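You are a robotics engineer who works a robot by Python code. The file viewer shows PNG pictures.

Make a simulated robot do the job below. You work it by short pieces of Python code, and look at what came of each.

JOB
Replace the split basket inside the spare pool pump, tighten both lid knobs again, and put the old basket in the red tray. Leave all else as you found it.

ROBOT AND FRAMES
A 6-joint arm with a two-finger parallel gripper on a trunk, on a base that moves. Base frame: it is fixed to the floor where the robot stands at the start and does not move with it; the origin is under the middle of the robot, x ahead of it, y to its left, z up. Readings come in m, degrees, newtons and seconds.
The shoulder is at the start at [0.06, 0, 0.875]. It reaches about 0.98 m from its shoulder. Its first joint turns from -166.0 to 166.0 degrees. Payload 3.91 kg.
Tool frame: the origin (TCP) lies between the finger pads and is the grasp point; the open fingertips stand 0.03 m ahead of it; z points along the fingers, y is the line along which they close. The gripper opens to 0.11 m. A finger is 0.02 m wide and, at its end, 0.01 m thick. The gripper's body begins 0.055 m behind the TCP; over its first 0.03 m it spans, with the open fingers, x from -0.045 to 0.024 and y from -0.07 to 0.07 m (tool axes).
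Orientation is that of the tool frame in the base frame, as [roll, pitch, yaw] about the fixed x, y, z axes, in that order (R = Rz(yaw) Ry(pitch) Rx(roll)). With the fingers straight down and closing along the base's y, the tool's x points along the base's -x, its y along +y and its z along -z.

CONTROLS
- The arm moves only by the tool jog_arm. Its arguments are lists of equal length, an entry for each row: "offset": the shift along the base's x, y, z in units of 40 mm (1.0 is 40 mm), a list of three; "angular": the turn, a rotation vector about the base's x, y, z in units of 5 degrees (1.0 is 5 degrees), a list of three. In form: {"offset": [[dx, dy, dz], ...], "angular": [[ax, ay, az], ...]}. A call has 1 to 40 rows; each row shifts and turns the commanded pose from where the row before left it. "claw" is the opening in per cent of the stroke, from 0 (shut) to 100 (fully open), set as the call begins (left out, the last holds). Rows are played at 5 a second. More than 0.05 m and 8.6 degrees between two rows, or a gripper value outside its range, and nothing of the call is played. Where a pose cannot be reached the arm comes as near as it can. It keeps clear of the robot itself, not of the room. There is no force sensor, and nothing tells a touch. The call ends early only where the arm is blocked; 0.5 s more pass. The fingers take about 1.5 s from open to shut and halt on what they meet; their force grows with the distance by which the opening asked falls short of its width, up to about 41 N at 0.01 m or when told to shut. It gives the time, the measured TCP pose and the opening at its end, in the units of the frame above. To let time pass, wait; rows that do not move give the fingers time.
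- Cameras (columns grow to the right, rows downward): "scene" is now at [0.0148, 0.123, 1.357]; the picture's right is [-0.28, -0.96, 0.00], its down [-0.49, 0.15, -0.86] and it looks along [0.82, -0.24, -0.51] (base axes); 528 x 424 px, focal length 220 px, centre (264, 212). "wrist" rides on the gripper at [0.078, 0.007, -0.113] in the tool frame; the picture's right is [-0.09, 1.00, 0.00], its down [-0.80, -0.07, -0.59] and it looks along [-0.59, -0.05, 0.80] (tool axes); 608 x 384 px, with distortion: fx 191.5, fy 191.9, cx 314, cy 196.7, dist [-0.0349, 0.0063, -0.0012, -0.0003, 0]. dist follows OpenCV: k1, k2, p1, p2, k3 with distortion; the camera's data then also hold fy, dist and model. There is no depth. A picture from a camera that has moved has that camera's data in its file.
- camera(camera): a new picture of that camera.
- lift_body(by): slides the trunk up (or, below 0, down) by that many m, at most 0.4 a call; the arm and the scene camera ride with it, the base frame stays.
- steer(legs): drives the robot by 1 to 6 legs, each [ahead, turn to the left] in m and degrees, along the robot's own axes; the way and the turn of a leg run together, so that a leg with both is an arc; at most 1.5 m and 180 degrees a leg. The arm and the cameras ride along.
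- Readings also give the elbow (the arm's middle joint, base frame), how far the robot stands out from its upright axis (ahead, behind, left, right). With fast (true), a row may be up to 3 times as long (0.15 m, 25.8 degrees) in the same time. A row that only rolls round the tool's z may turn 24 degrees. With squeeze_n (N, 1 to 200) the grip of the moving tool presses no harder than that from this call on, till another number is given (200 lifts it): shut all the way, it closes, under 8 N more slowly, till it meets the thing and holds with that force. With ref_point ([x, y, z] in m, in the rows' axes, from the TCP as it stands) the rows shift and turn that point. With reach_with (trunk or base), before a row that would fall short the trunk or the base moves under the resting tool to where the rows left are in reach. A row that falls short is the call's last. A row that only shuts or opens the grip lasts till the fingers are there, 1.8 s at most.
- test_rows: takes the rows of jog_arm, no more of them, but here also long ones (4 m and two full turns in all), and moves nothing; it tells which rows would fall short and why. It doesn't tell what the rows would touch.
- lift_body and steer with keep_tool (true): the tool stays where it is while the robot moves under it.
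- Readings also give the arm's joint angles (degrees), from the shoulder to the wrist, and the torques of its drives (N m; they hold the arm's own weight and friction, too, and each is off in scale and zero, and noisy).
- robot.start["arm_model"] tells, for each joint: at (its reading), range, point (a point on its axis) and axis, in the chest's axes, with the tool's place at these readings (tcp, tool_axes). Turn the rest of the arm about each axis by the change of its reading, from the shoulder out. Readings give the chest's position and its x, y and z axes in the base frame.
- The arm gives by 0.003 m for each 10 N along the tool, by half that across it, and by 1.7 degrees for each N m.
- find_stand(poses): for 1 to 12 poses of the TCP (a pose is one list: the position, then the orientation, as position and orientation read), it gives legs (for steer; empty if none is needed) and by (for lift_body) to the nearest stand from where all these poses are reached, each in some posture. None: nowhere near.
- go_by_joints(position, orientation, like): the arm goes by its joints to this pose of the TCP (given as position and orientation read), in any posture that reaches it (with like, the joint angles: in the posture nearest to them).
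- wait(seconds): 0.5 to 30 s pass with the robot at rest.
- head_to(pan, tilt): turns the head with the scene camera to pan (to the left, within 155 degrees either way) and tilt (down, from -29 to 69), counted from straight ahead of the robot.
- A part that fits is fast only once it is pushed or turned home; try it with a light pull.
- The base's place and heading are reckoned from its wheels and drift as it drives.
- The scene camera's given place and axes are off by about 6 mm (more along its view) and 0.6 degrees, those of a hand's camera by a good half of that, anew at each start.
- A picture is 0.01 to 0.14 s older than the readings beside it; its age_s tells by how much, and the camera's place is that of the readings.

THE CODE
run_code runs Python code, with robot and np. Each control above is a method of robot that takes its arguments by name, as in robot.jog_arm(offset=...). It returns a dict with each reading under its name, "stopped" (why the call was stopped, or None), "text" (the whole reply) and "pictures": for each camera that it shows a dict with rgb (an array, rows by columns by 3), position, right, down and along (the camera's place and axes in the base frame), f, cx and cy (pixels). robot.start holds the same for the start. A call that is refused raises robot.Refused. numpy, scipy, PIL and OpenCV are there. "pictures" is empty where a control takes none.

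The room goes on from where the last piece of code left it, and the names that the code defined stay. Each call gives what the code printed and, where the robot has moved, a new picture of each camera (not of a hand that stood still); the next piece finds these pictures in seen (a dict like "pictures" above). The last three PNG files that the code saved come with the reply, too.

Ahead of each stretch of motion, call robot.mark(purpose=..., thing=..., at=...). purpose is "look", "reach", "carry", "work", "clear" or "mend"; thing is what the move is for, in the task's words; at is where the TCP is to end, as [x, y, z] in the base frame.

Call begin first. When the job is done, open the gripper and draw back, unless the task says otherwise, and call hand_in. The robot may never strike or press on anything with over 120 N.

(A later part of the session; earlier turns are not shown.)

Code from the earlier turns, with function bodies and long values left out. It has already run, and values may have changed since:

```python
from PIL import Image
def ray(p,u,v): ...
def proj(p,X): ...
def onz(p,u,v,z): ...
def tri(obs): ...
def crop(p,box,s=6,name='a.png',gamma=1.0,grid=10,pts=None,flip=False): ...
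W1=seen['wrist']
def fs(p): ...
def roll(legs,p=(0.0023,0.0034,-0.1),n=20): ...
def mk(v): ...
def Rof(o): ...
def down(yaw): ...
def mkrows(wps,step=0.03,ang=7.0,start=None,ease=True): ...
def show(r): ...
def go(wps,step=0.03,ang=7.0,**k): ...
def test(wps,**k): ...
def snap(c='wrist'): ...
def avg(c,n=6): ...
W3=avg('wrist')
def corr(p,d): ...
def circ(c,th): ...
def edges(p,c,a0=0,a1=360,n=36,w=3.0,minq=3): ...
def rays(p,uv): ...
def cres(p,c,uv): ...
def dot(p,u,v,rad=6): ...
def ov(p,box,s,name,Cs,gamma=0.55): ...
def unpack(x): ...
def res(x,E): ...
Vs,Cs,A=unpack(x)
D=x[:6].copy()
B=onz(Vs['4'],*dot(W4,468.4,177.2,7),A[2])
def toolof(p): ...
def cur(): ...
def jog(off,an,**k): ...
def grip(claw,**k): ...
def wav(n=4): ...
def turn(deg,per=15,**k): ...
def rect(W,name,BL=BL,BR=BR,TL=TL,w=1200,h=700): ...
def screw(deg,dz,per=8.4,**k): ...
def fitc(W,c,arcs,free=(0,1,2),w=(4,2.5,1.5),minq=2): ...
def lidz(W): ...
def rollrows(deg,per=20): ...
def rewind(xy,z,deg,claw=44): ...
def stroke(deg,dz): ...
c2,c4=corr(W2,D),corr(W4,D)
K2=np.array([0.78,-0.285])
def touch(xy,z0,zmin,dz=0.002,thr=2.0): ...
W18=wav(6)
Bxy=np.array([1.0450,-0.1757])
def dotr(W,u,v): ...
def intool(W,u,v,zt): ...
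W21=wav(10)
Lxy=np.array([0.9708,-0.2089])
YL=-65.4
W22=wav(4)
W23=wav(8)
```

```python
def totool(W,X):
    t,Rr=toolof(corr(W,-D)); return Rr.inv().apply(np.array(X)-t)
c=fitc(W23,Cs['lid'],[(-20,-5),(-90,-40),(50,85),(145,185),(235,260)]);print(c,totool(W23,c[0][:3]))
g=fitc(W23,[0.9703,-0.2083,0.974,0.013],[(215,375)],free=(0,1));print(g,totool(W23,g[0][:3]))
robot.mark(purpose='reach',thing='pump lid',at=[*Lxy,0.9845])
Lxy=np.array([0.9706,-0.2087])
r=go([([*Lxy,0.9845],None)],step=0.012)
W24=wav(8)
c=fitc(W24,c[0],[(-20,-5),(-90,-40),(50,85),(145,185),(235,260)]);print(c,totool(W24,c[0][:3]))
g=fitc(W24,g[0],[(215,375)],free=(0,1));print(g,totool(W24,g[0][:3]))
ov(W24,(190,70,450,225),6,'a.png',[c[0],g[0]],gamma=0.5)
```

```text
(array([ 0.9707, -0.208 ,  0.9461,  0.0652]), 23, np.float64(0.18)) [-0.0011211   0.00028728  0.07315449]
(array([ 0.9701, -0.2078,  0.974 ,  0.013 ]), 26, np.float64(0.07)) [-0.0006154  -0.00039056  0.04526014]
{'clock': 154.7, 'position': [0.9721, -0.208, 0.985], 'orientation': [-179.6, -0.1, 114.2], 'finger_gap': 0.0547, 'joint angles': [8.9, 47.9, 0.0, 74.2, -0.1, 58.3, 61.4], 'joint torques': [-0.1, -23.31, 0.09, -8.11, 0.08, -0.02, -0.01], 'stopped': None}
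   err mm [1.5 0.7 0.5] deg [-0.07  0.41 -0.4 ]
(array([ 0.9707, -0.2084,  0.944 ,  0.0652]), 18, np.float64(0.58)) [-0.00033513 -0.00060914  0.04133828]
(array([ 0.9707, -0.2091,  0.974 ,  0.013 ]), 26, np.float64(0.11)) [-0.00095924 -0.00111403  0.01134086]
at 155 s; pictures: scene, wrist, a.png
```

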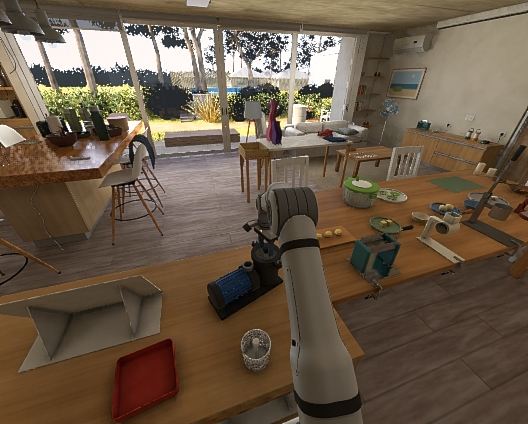

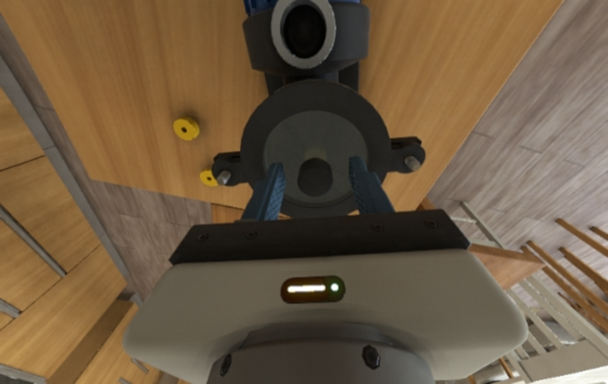

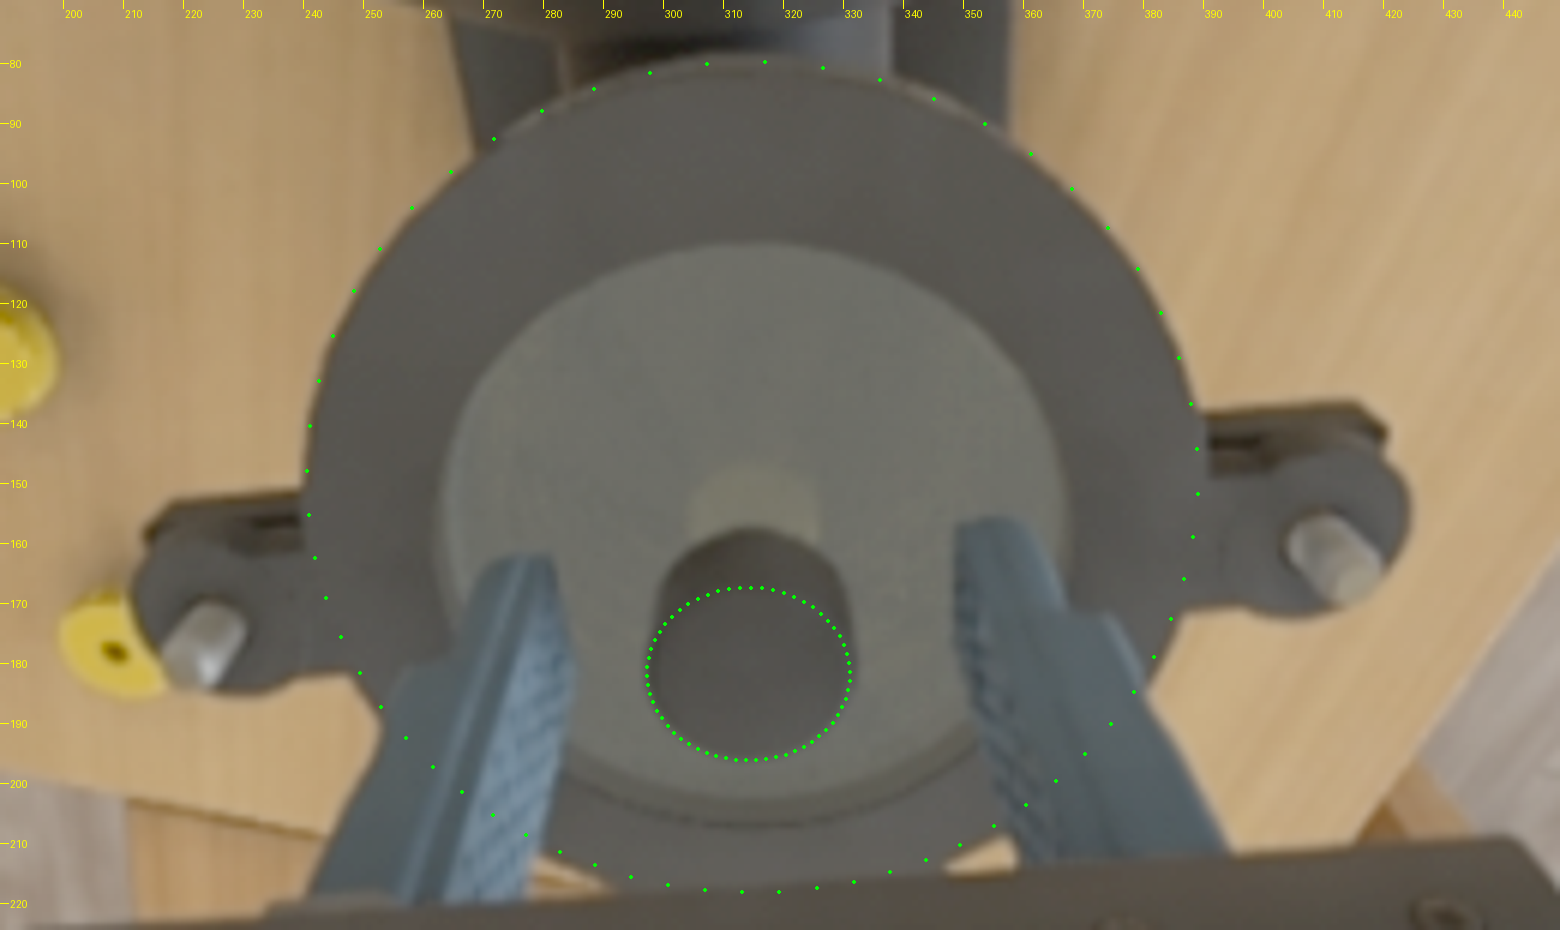

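```python
Lxy=np.array([0.9697,-0.2090])
r=go([([*Lxy,0.9845],None)])
r=grip(0)
L0=wav(8)
robot.mark(purpose='carry',thing='pump lid',at=[*Lxy,1.005])
r=go([([*Lxy,1.005],None)],step=0.005)
L1=wav(8)
crop(L0,(190,70,450,225),6,'a.png',gamma=0.5);crop(L1,(190,70,450,225),6,'b.png',gamma=0.5)
```

```text
{'clock': 155.2, 'position': [0.9699, -0.2077, 0.9841], 'orientation': [-179.6, -0.1, 114.2], 'finger_gap': 0.0547, 'joint angles': [9.0, 47.8, 0.0, 74.5, -0.1, 58.1, 61.4], 'joint torques': [0.35, -23.74, 0.04, -8.05, 0.13, -0.03, -0.05], 'stopped': None}
   err mm [ 0.2  1.3 -0.4] deg [-0.07  0.41 -0.4 ]
{'clock': 156.2, 'position': [0.9702, -0.2088, 0.9829], 'orientation': [-179.5, -0.1, 113.9], 'finger_gap': 0.0268, 'joint angles': [9.0, 47.8, 0.0, 74.3, -0.1, 58.3, 61.8], 'joint torques': [-0.08, -23.61, 0.01, -9.14, 0.05, 0.12, -0.01], 'stopped': None}
   err mm [ 0.5  0.2 -1.6] deg [-0.11  0.5  -0.7 ]
{'clock': 157.9, 'position': [0.9704, -0.2097, 1.0037], 'orientation': [-179.5, -0.1, 113.9], 'finger_gap': 0.0268, 'joint angles': [9.1, 46.5, 0.0, 73.3, -0.1, 60.6, 61.7], 'joint torques': [-0.16, -24.36, 0.02, -9.43, 0.07, 0.12, 0.0], 'stopped': None}
   err mm [ 0.7 -0.7 -1.3] deg [-0.11  0.5  -0.7 ]
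at 158 s; pictures: scene, wrist, a.png, b.png
```

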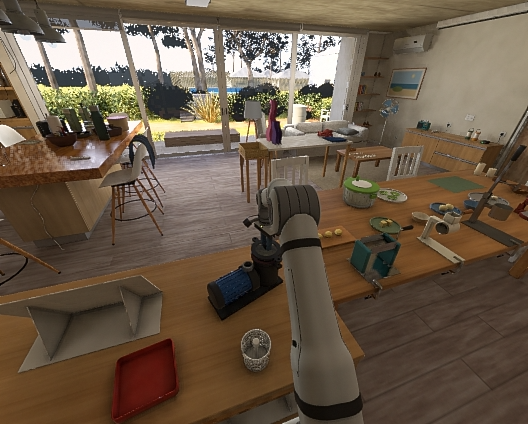

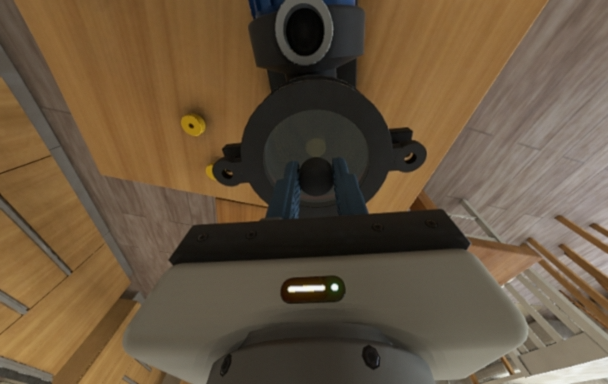

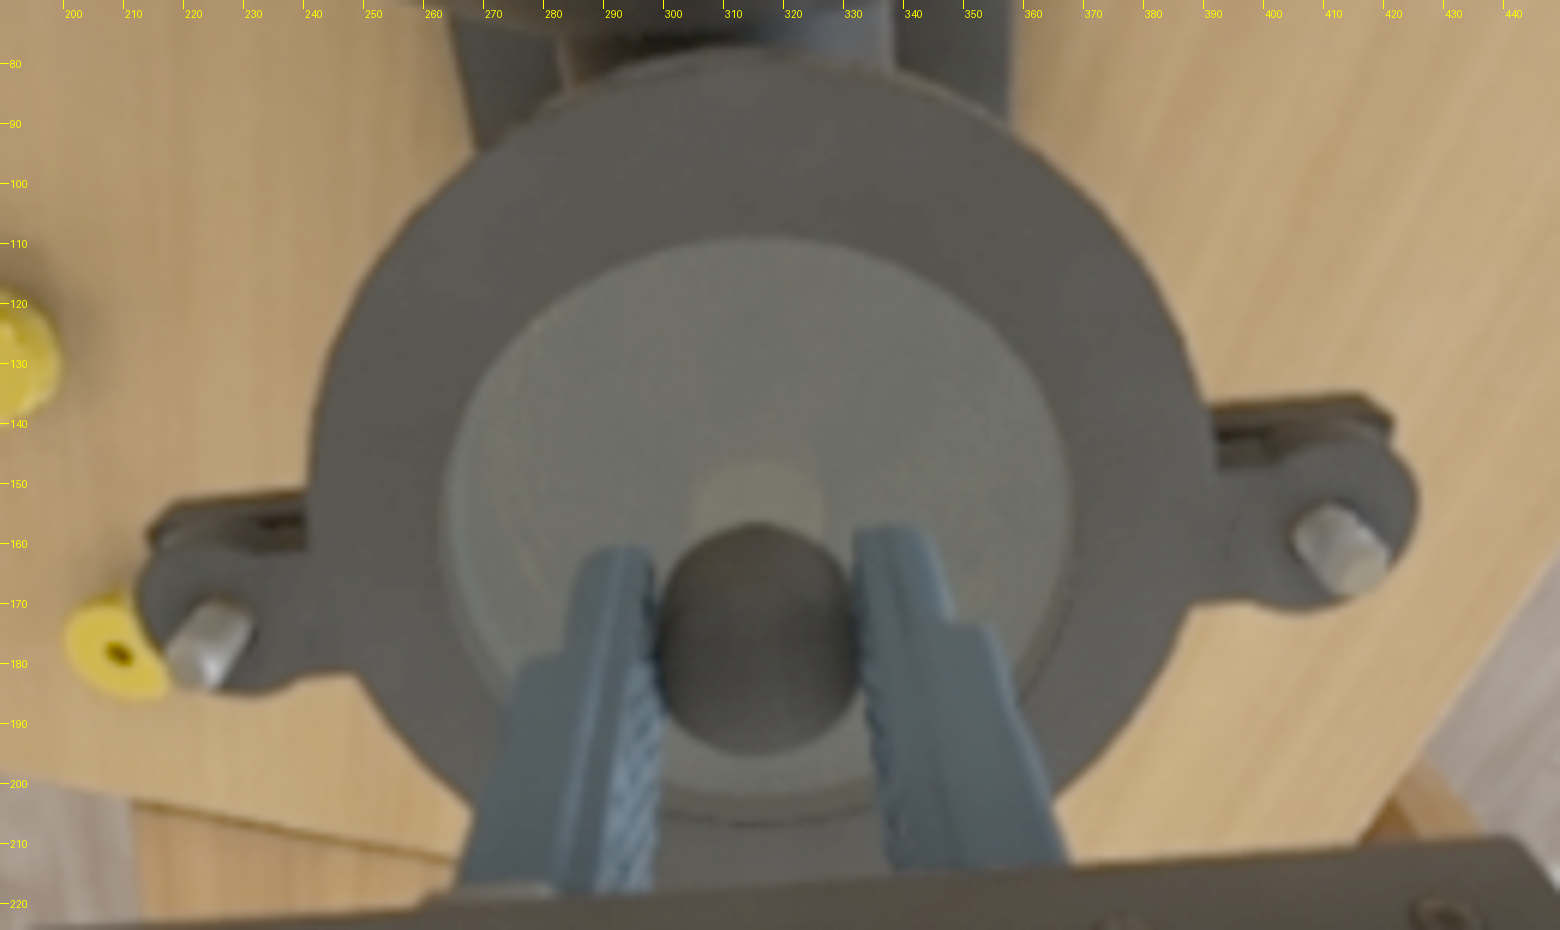

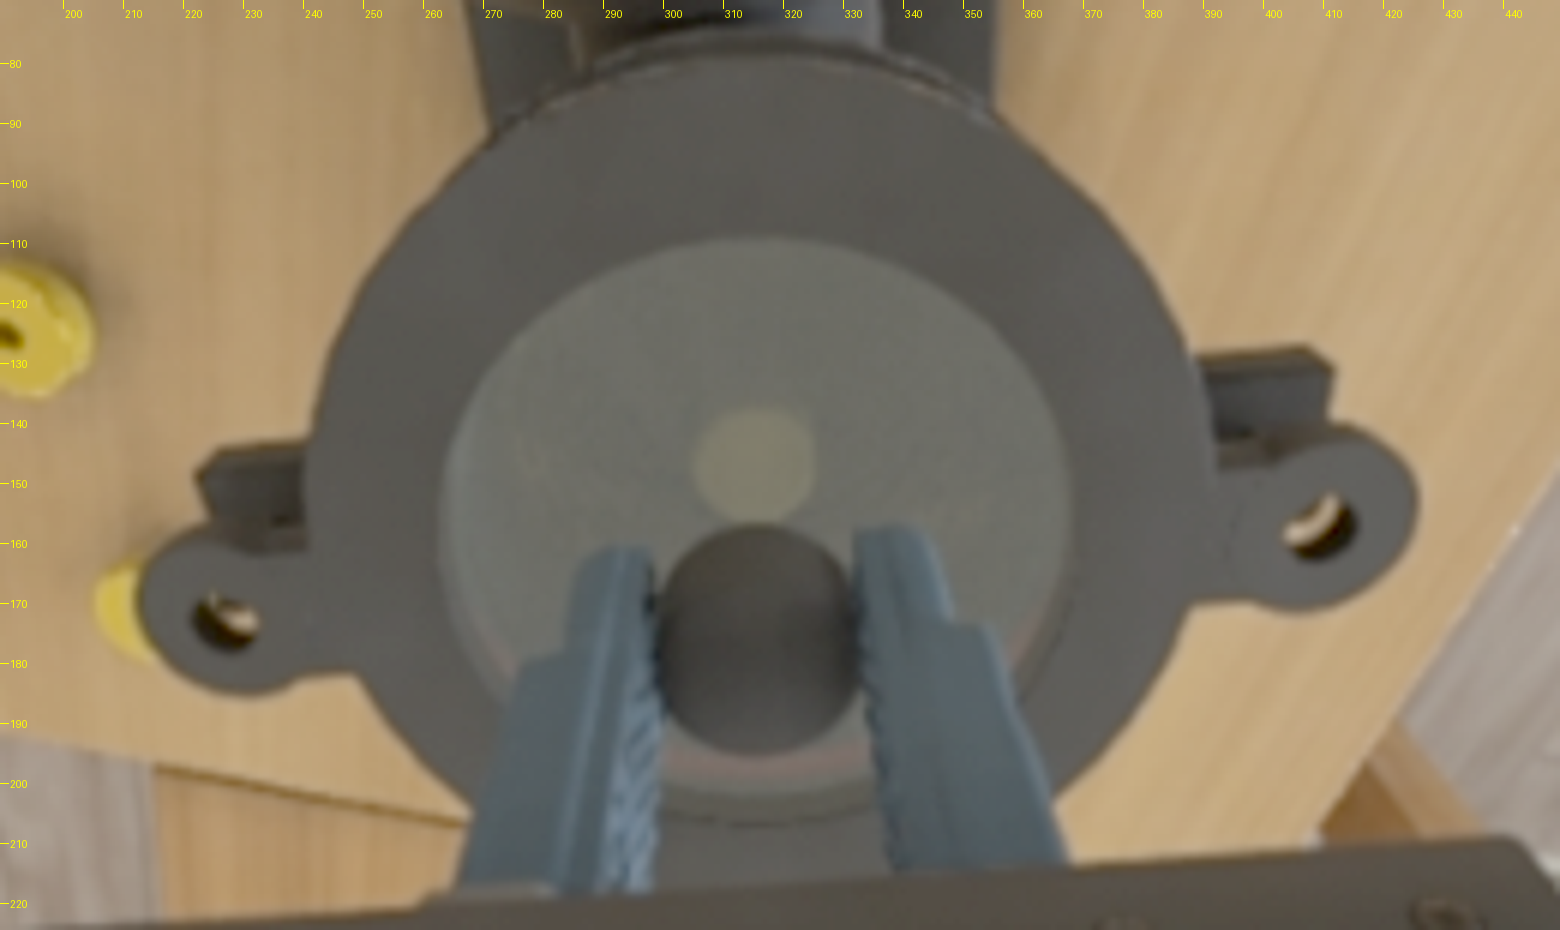

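```python
def planar(p,sh=np.array([0.3186,-0.1584,1.1127])):
    d=np.hypot(p[0]-sh[0],p[1]-sh[1]);h=p[2]+0.205-sh[2];L=np.hypot(d,h);a,b=0.4018,0.372
    bend=np.degrees(np.arccos((L*L-a*a-b*b)/(2*a*b)))
    up=np.degrees(np.arctan2(d,h)-np.arccos((a*a+L*L-b*b)/(2*a*L)))
    j2=up-5.4;j4=bend+11.2;return round(j2,1),round(j4,1),round(180-j2-j4,1)
for p in [(0.78,-0.285,0.8142),(0.655,-0.27,0.822),(0.68,-0.36,0.822),(0.67,-0.33,0.822),(0.645,-0.097,0.89),(0.645,-0.097,1.05),(0.66,0.22,0.89)]: print(p,planar(p))
test([([*Lxy,1.05],None),([0.80,-0.28,1.04],None),([0.665,-0.33,0.93],None),([0.665,-0.33,0.822],None)])
for u,v in [(148,27.3),(250,14),(330,4)]: print(onz(c2,u,v,0.777).round(3))
```

```text
(0.78, -0.285, 0.8142) (np.float64(47.4), np.float64(113.2), np.float64(19.4))
(0.655, -0.27, 0.822) (np.float64(40.4), np.float64(135.1), np.float64(4.5))
(0.68, -0.36, 0.822) (np.float64(42.7), np.float64(125.1), np.float64(12.1))
(0.67, -0.33, 0.822) (np.float64(41.7), np.float64(129.0), np.float64(9.3))
(0.645, -0.097, 0.89) (np.float64(27.7), np.float64(140.5), np.float64(11.9))
(0.645, -0.097, 1.05) (np.float64(3.3), np.float64(135.7), np.float64(41.0))
(0.66, 0.22, 0.89) (np.float64(40.3), np.float64(108.8), np.float64(30.9))
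20 every row is in reach
[ 0.574 -0.469  0.777]
[ 0.556 -0.212  0.777]
[ 0.54  -0.023  0.777]
at 158 s; pictures: scene, wrist
```

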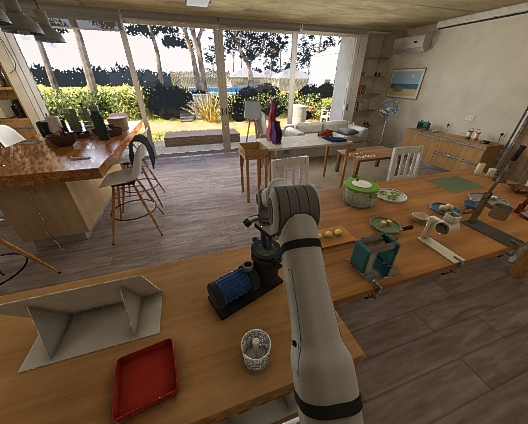

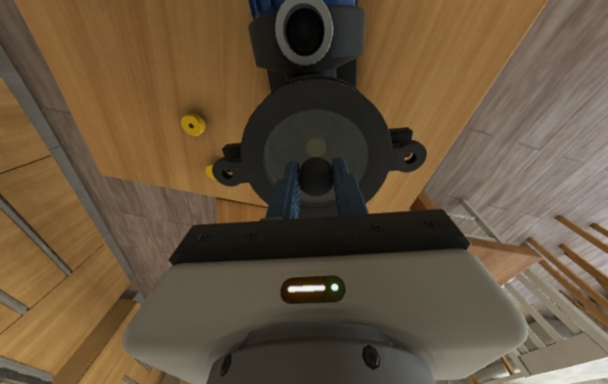

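```python
Txy=np.array([0.672,-0.368])
robot.mark(purpose='carry',thing='pump lid',at=[*Txy,0.823])
r=go([([*Lxy,1.045],None,0.02),([0.93,-0.232,1.06],None),([0.76,-0.325,1.03],None),([*Txy,0.94],None),([*Txy,0.852],None)],step=0.03)
L2=wav(8);S7=avg('scene',8)
crop(L2,(190,70,450,225),6,'a.png',gamma=0.5);crop(S7,(240,230,300,290),16,'b.png',gamma=0.5,grid=5)
```

```text
{'clock': 162.3, 'position': [0.6721, -0.3665, 0.8523], 'orientation': [-179.8, -0.1, 114.0], 'finger_gap': 0.0268, 'joint angles': [35.1, 38.2, 0.0, 126.5, -0.4, 15.4, 35.9], 'joint torques': [-0.25, -17.96, -0.05, -3.79, 0.06, 0.04, 0.01], 'stopped': None}
   err mm [0.1 1.5 0.3] deg [ 0.01  0.22 -0.6 ]
at 162 s; pictures: scene, wrist, a.png, b.png
```

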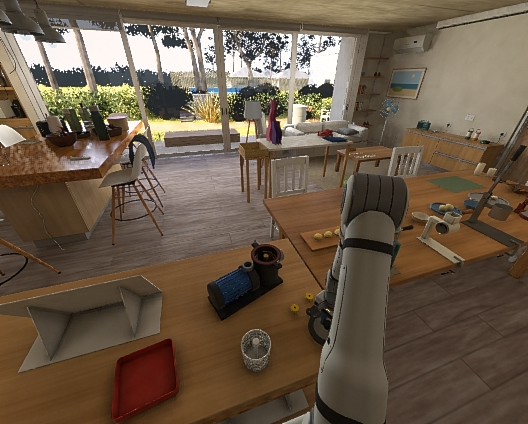

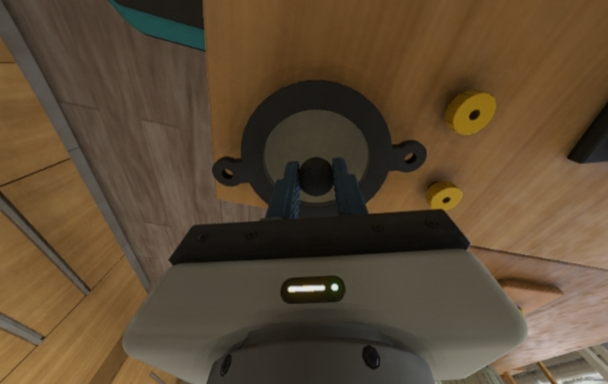

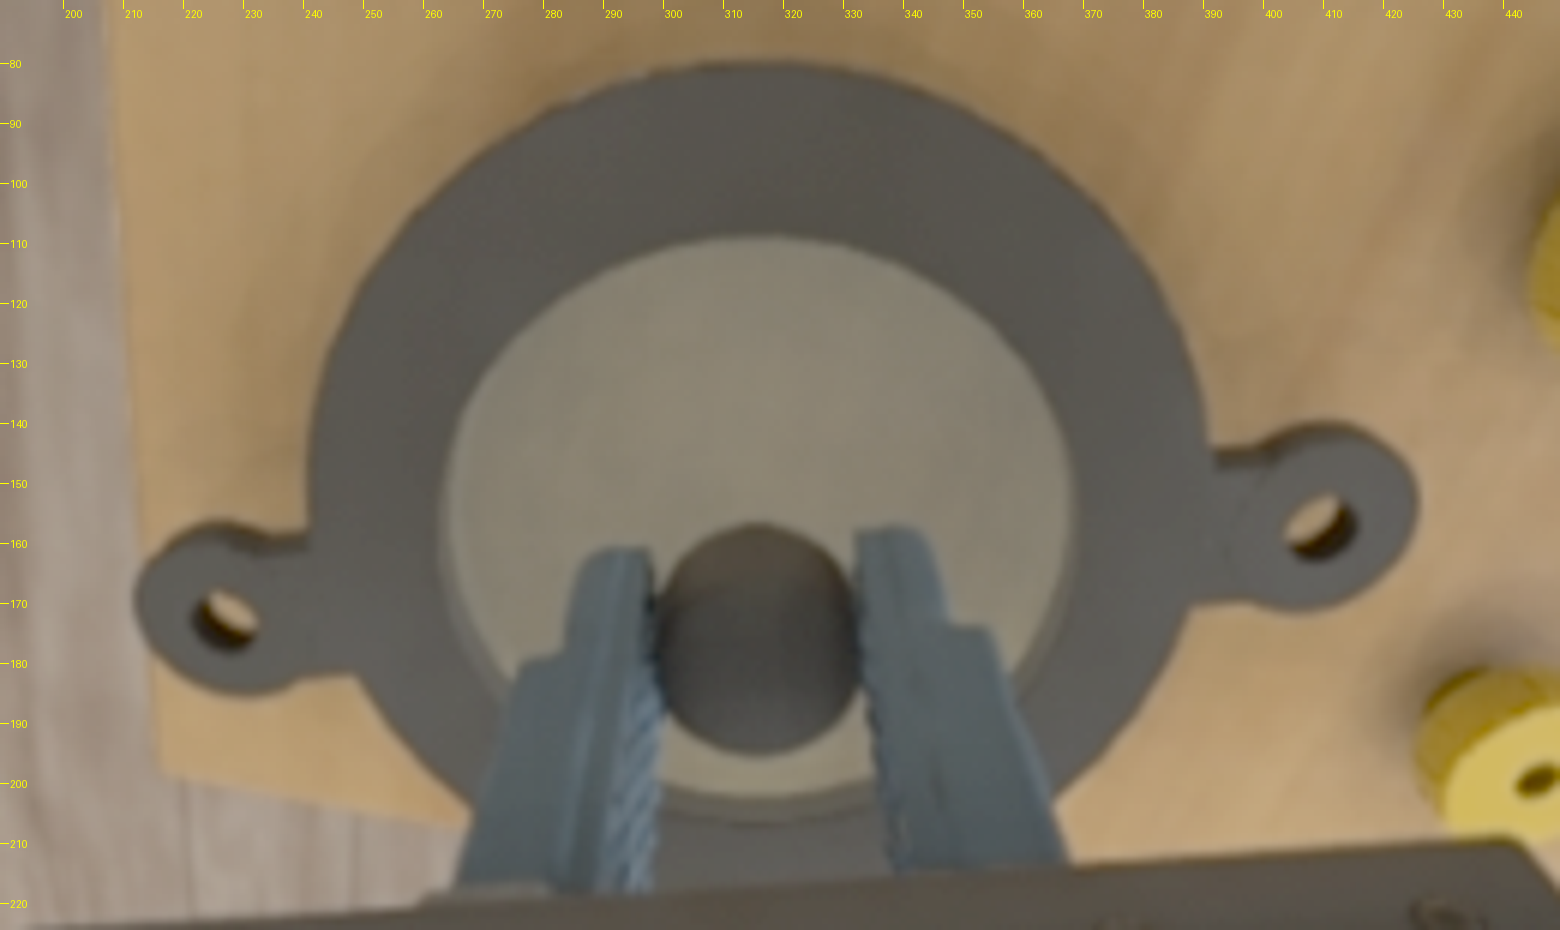

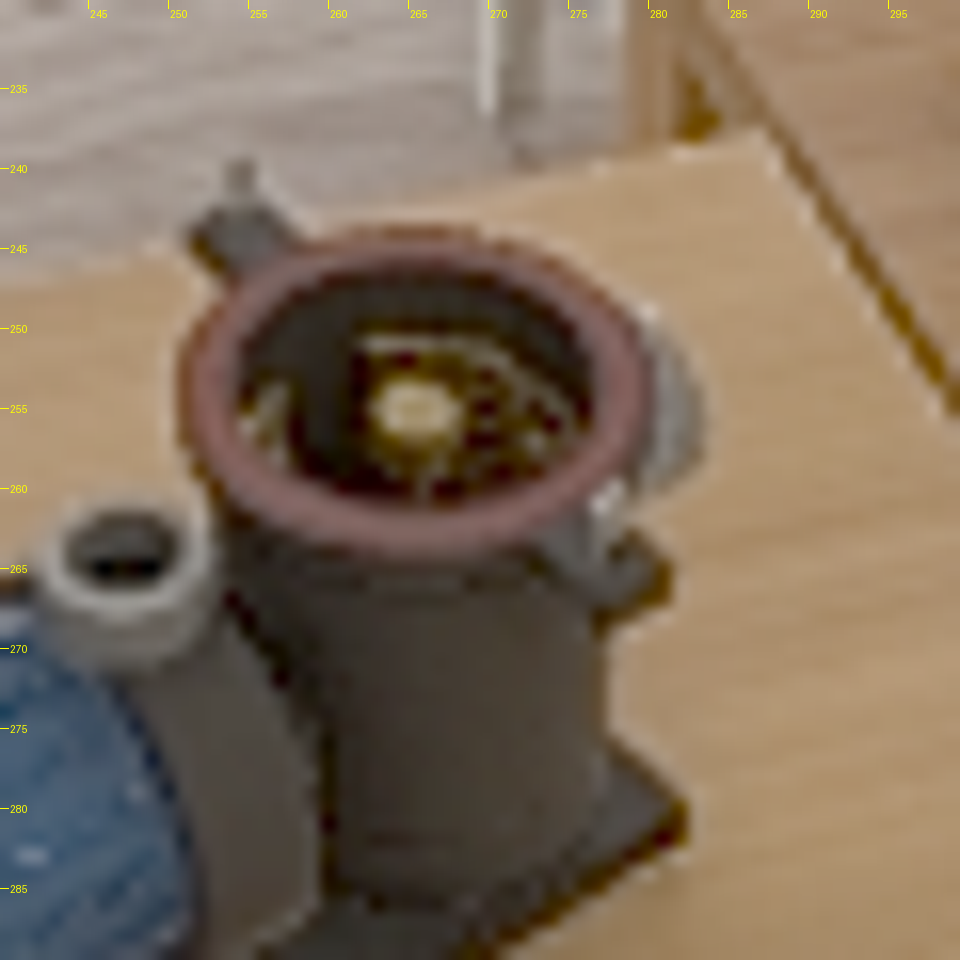

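```python
r=go([([*Txy,0.830],None)],step=0.01)
print(touch(Txy,0.8235,0.815,dz=0.0015,thr=1.0))
```

```text
{'clock': 163.8, 'position': [0.673, -0.3676, 0.8297], 'orientation': [-179.8, -0.1, 114.0], 'finger_gap': 0.0268, 'joint angles': [35.2, 41.5, 0.0, 125.8, -0.5, 12.9, 35.9], 'joint torques': [-0.14, -17.86, -0.05, -3.67, 0.01, -0.04, 0.05], 'stopped': None}
   err mm [ 1.   0.4 -0.3] deg [ 0.01  0.22 -0.6 ]
{'clock': 164.3, 'position': [0.6732, -0.3677, 0.8295], 'orientation': [-179.7, -0.1, 113.9], 'finger_gap': 0.0268, 'joint angles': [35.1, 41.7, 0.0, 125.5, -1.1, 13.1, 36.7], 'joint torques': [-1.78, -10.3, 0.02, -1.38, 0.22, -0.13, -0.01], 'stopped': None}
   err mm [1.2 0.3 6. ] deg [-0.03  0.31 -0.7 ]
(0.8235, 7.559999999999999)
at 164 s; pictures: scene, wrist
```

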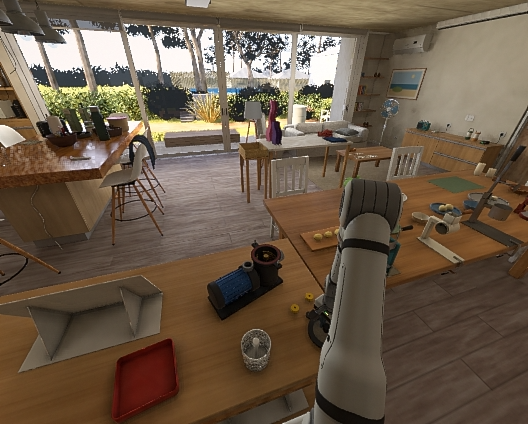

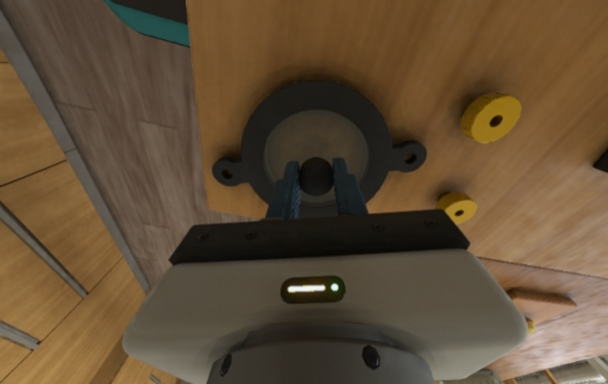

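```python
r=go([([*Txy,0.8292],None)])
L3=wav(6)
robot.mark(purpose='clear',thing='pump lid',at=[*Txy,0.87])
r=grip(42)
L4=wav(6)
robot.mark(purpose='reach',thing='old basket',at=[*Lxy,1.0])
r=go([([*Txy,0.875],None),([0.75,-0.325,0.98],None),([0.87,-0.26,1.015],None),([*Lxy,1.0],None)],step=0.03)
P1=wav(8)
crop(P1,(220,70,420,225),7,'a.png',gamma=0.6);crop(L4,(190,70,450,225),6,'b.png',gamma=0.5)
```

```text
{'clock': 164.8, 'position': [0.673, -0.3671, 0.8295], 'orientation': [-179.7, 0.0, 114.0], 'finger_gap': 0.0268, 'joint angles': [35.1, 41.5, 0.0, 125.8, -1.0, 13.0, 36.5], 'joint torques': [-0.63, -15.42, 0.12, -2.14, 0.17, 0.29, -0.08], 'stopped': None}
   err mm [1.  0.9 0.3] deg [-0.12  0.27 -0.6 ]
{'clock': 165.6, 'position': [0.672, -0.367, 0.829], 'orientation': [-179.7, -0.1, 114.0], 'finger_gap': 0.0457, 'joint angles': [35.1, 41.7, 0.0, 125.7, -1.0, 12.8, 36.6], 'joint torques': [-0.05, -17.26, 0.0, -2.98, 0.05, 0.01, 0.01], 'stopped': None}
   err mm [ 0.   1.  -0.2] deg [-0.03  0.31 -0.6 ]
{'clock': 169.4, 'position': [0.9706, -0.2066, 0.9995], 'orientation': [-179.6, -0.1, 114.0], 'finger_gap': 0.0457, 'joint angles': [8.9, 46.8, 0.0, 73.7, -0.1, 59.9, 61.8], 'joint torques': [-0.02, -23.73, -0.02, -8.35, 0.18, -0.04, -0.04], 'stopped': None}
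   err mm [ 0.9  2.4 -0.5] deg [-0.07  0.41 -0.6 ]
at 169 s; pictures: scene, wrist, a.png, b.png
```

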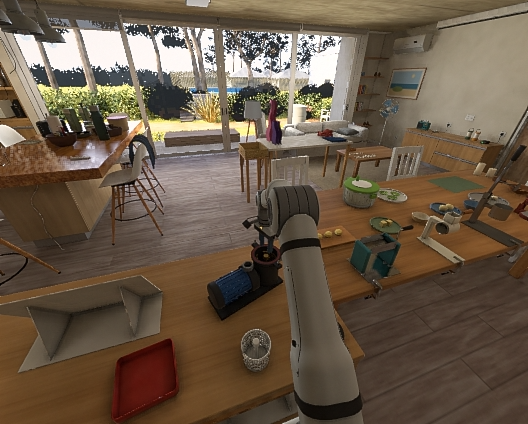

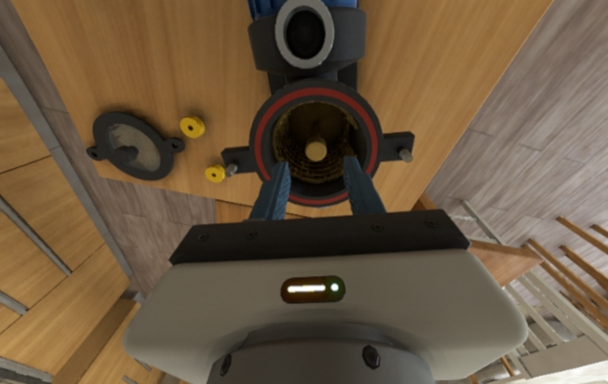

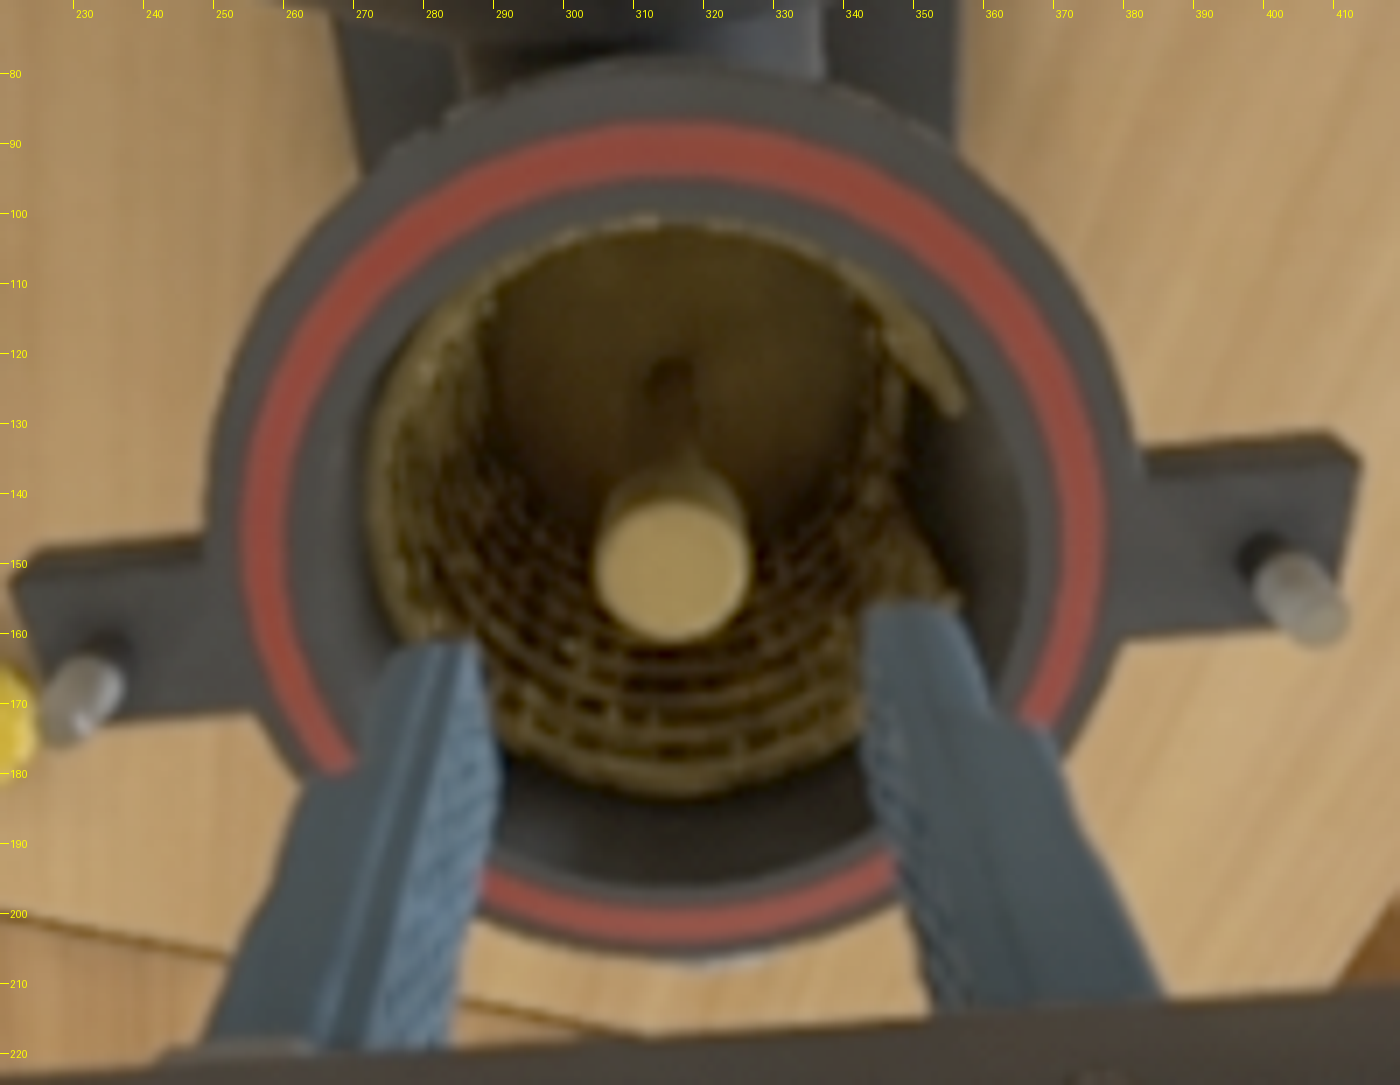

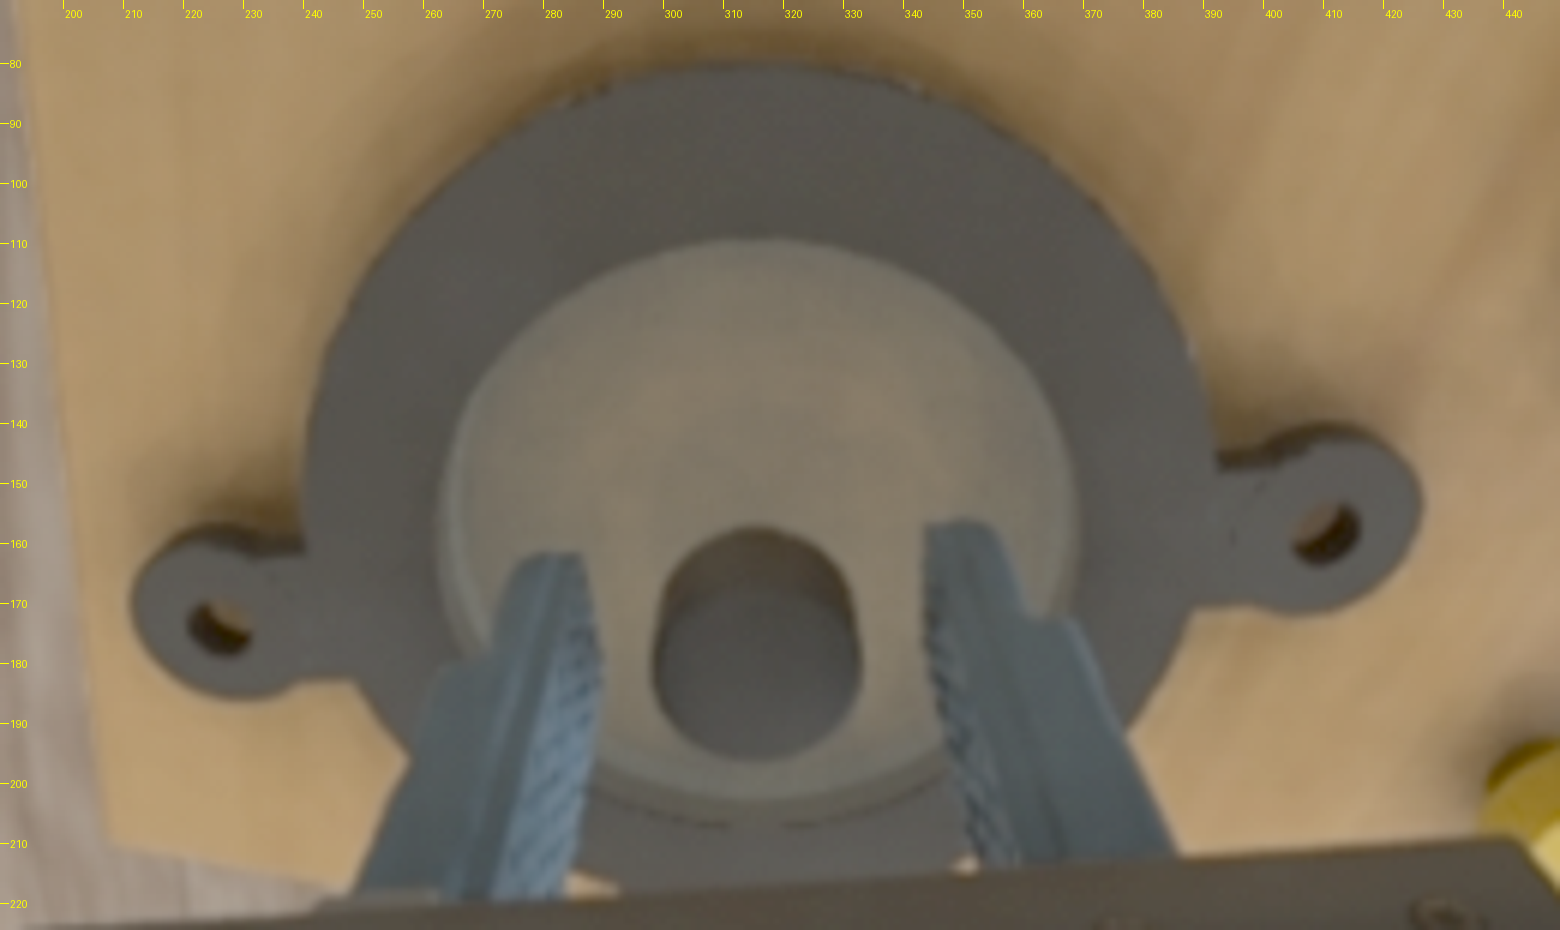

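```python
c3=corr(W3,D)
print('post',tri([(P1,315.6,151.2),(c3,315.3,188.5),(W18,335.3,196.3)]))
gk=fitc(P1,[0.9703,-0.2085,0.938,0.058],[(50,190),(275,315),(-20,10)],free=(0,1,3));print('gasket out',gk,totool(P1,gk[0][:3]))
bo=fitc(P1,[0.9703,-0.2085,0.938,0.047],[(275,315),(10,45),(180,215)],free=(0,1,3),minq=1);print('bore',bo)
kn=fitc(P1,[0.9703,-0.2085,0.928,0.011],[(0,360)],free=(0,1,3));print('head',kn,totool(P1,kn[0][:3]))
rim=fitc(P1,[0.9703,-0.2085,0.915,0.046],[(275,315),(150,215)],free=(2,3),minq=1);print('rim',rim)
ov(P1,(220,70,420,225),7,'a.png',[gk[0],bo[0],kn[0],rim[0]],gamma=0.5)
# new basket
print('new post',tri([(c2,295,58.7),(corr(W1,D),264,167.5)]))
crop(W22,(540,0,608,140),8,'b.png',gamma=0.6);crop(W3,(400,0,520,60),10,'c.png',gamma=0.7)
```

```text
post (array([ 0.9712, -0.2103,  0.9263]), [0.0009, 0.0004, 0.0007])
gasket out (array([ 0.971 , -0.2114,  0.938 ,  0.0602]), 31, np.float64(0.06)) [-2.26735414e-03  4.35588253e-05  6.29203237e-02]
bore (array([ 0.9745, -0.2122,  0.938 ,  0.0472]), 14, np.float64(0.4))
head (array([ 0.971 , -0.2108,  0.928 ,  0.0107]), 60, np.float64(0.21)) [-0.00172539  0.00036099  0.0729186 ]
rim (array([ 0.9703, -0.2085,  0.918 ,  0.046 ]), 15, np.float64(0.51))
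new post (array([ 0.6459, -0.1004,  0.8723]), [0.0023, 0.0023])
at 169 s; pictures: a.png, b.png, c.png
```

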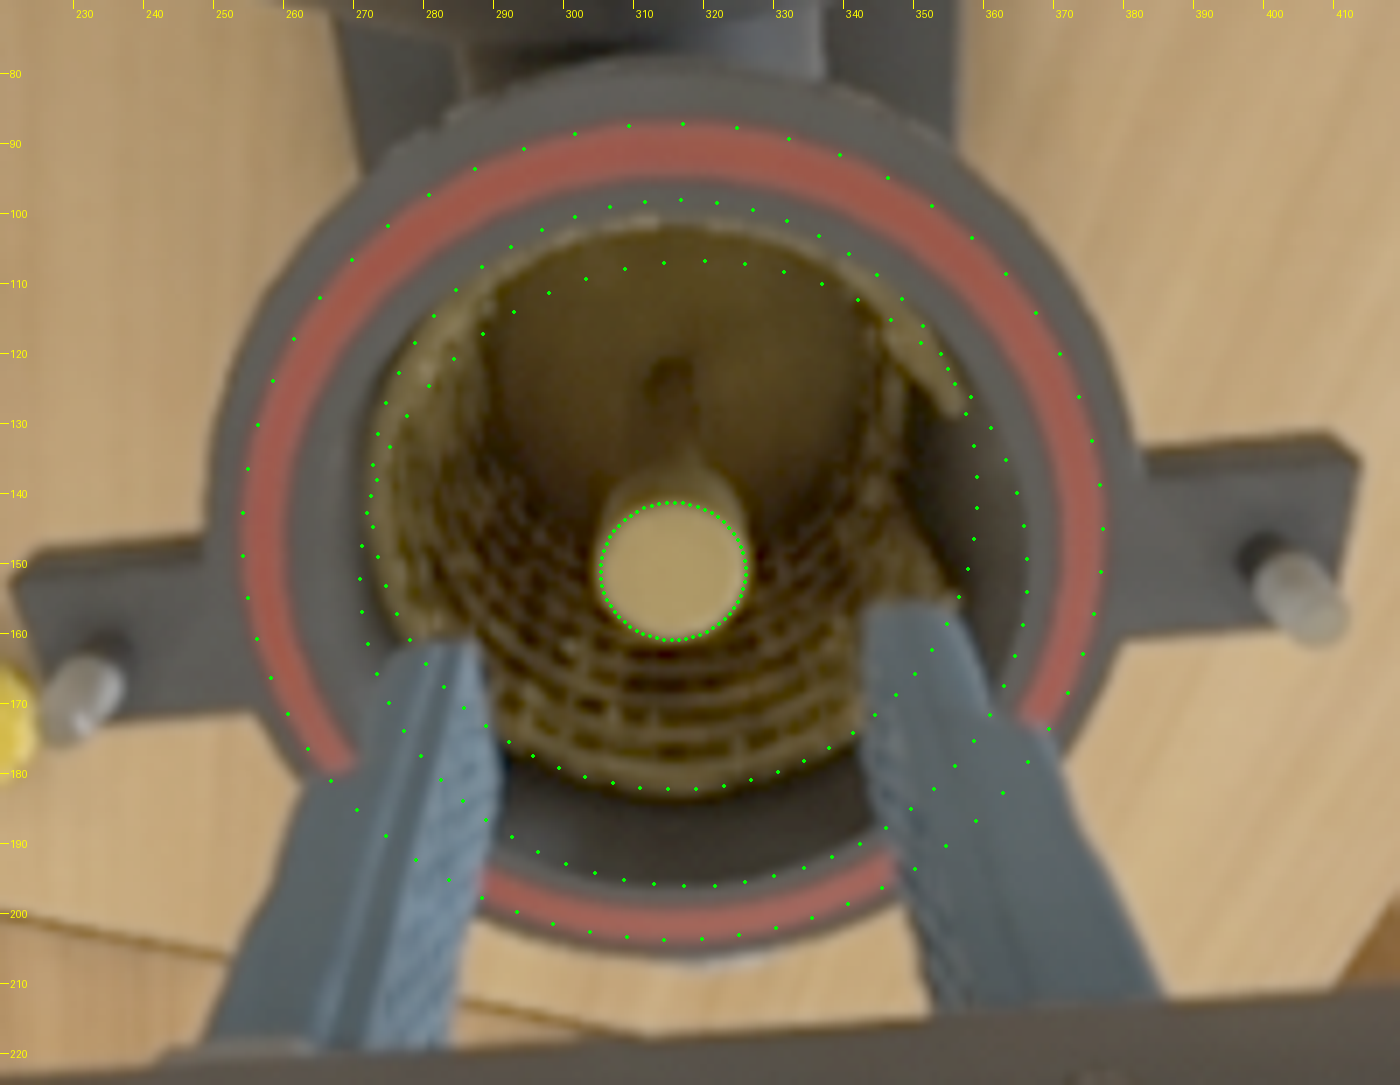

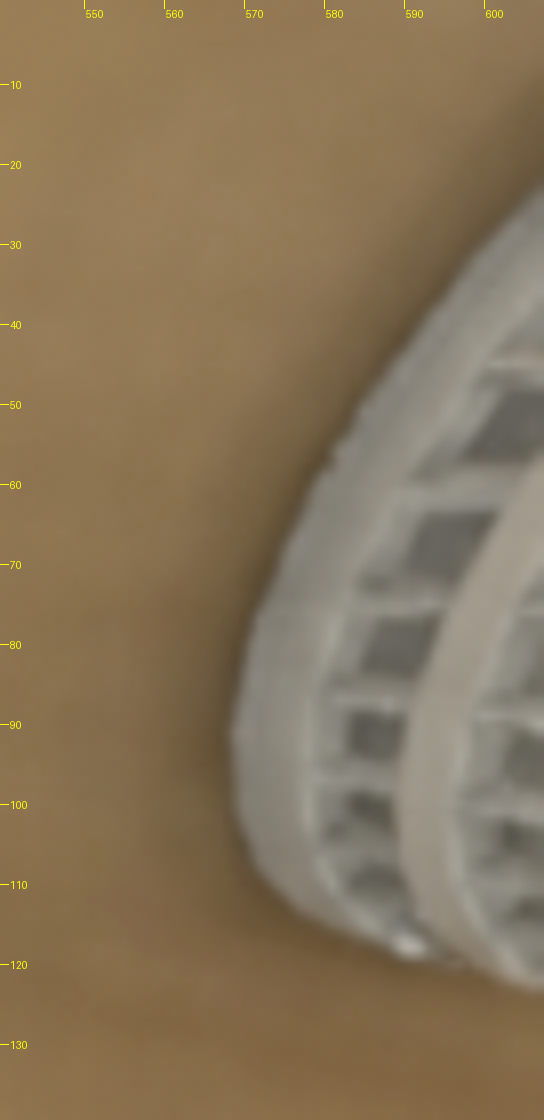

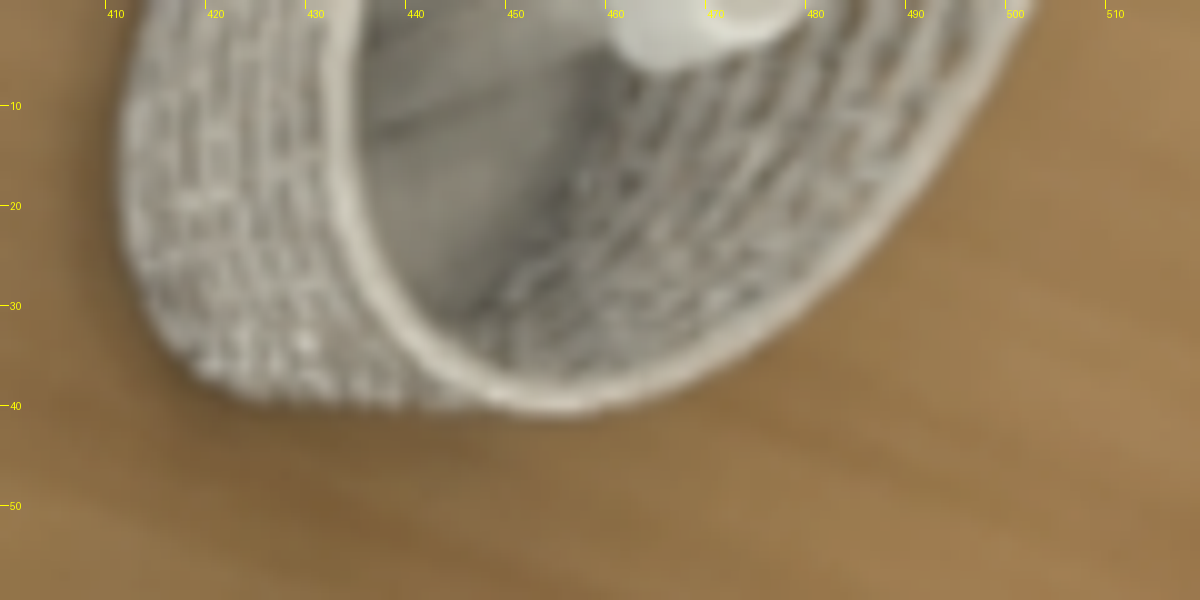

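```python
Pxy=np.array([0.9700,-0.2097])
robot.mark(purpose='reach',thing='old basket',at=[*Pxy,0.939])
r=go([([*Pxy,0.939],None)],step=0.014,claw=33)
P2=wav(6)
kn=fitc(P2,[0.9705,-0.2095,0.927,0.0107],[(0,360)],free=(0,1,2));print('head',kn,totool(P2,kn[0][:3]))
gk=fitc(P2,[0.9703,-0.2095,0.938,0.0602],[(50,190)],free=(0,1,2));print('gasket out',gk,totool(P2,gk[0][:3]))
ov(P2,(200,50,440,225),6,'a.png',[kn[0],gk[0]],gamma=0.5)
```

```text
{'clock': 171.2, 'position': [0.9707, -0.2104, 0.9388], 'orientation': [-179.7, -0.1, 114.0], 'finger_gap': 0.0367, 'joint angles': [9.1, 51.3, 0.0, 75.4, -0.1, 53.8, 61.6], 'joint torques': [0.0, -23.7, 0.07, -8.12, 0.06, 0.01, -0.01], 'stopped': None}
   err mm [ 0.7 -0.7 -0.2] deg [-0.03  0.31 -0.6 ]
head (array([ 0.9713, -0.2099,  0.9237,  0.0107]), 59, np.float64(0.14)) [-0.00026773  0.00118727  0.01414053]
gasket out (array([ 0.9711, -0.2097,  0.9358,  0.0602]), 23, np.float64(0.07)) [2.15185118e-08 9.87648517e-04 2.04183694e-03]
at 171 s; pictures: scene, wrist, a.png
```

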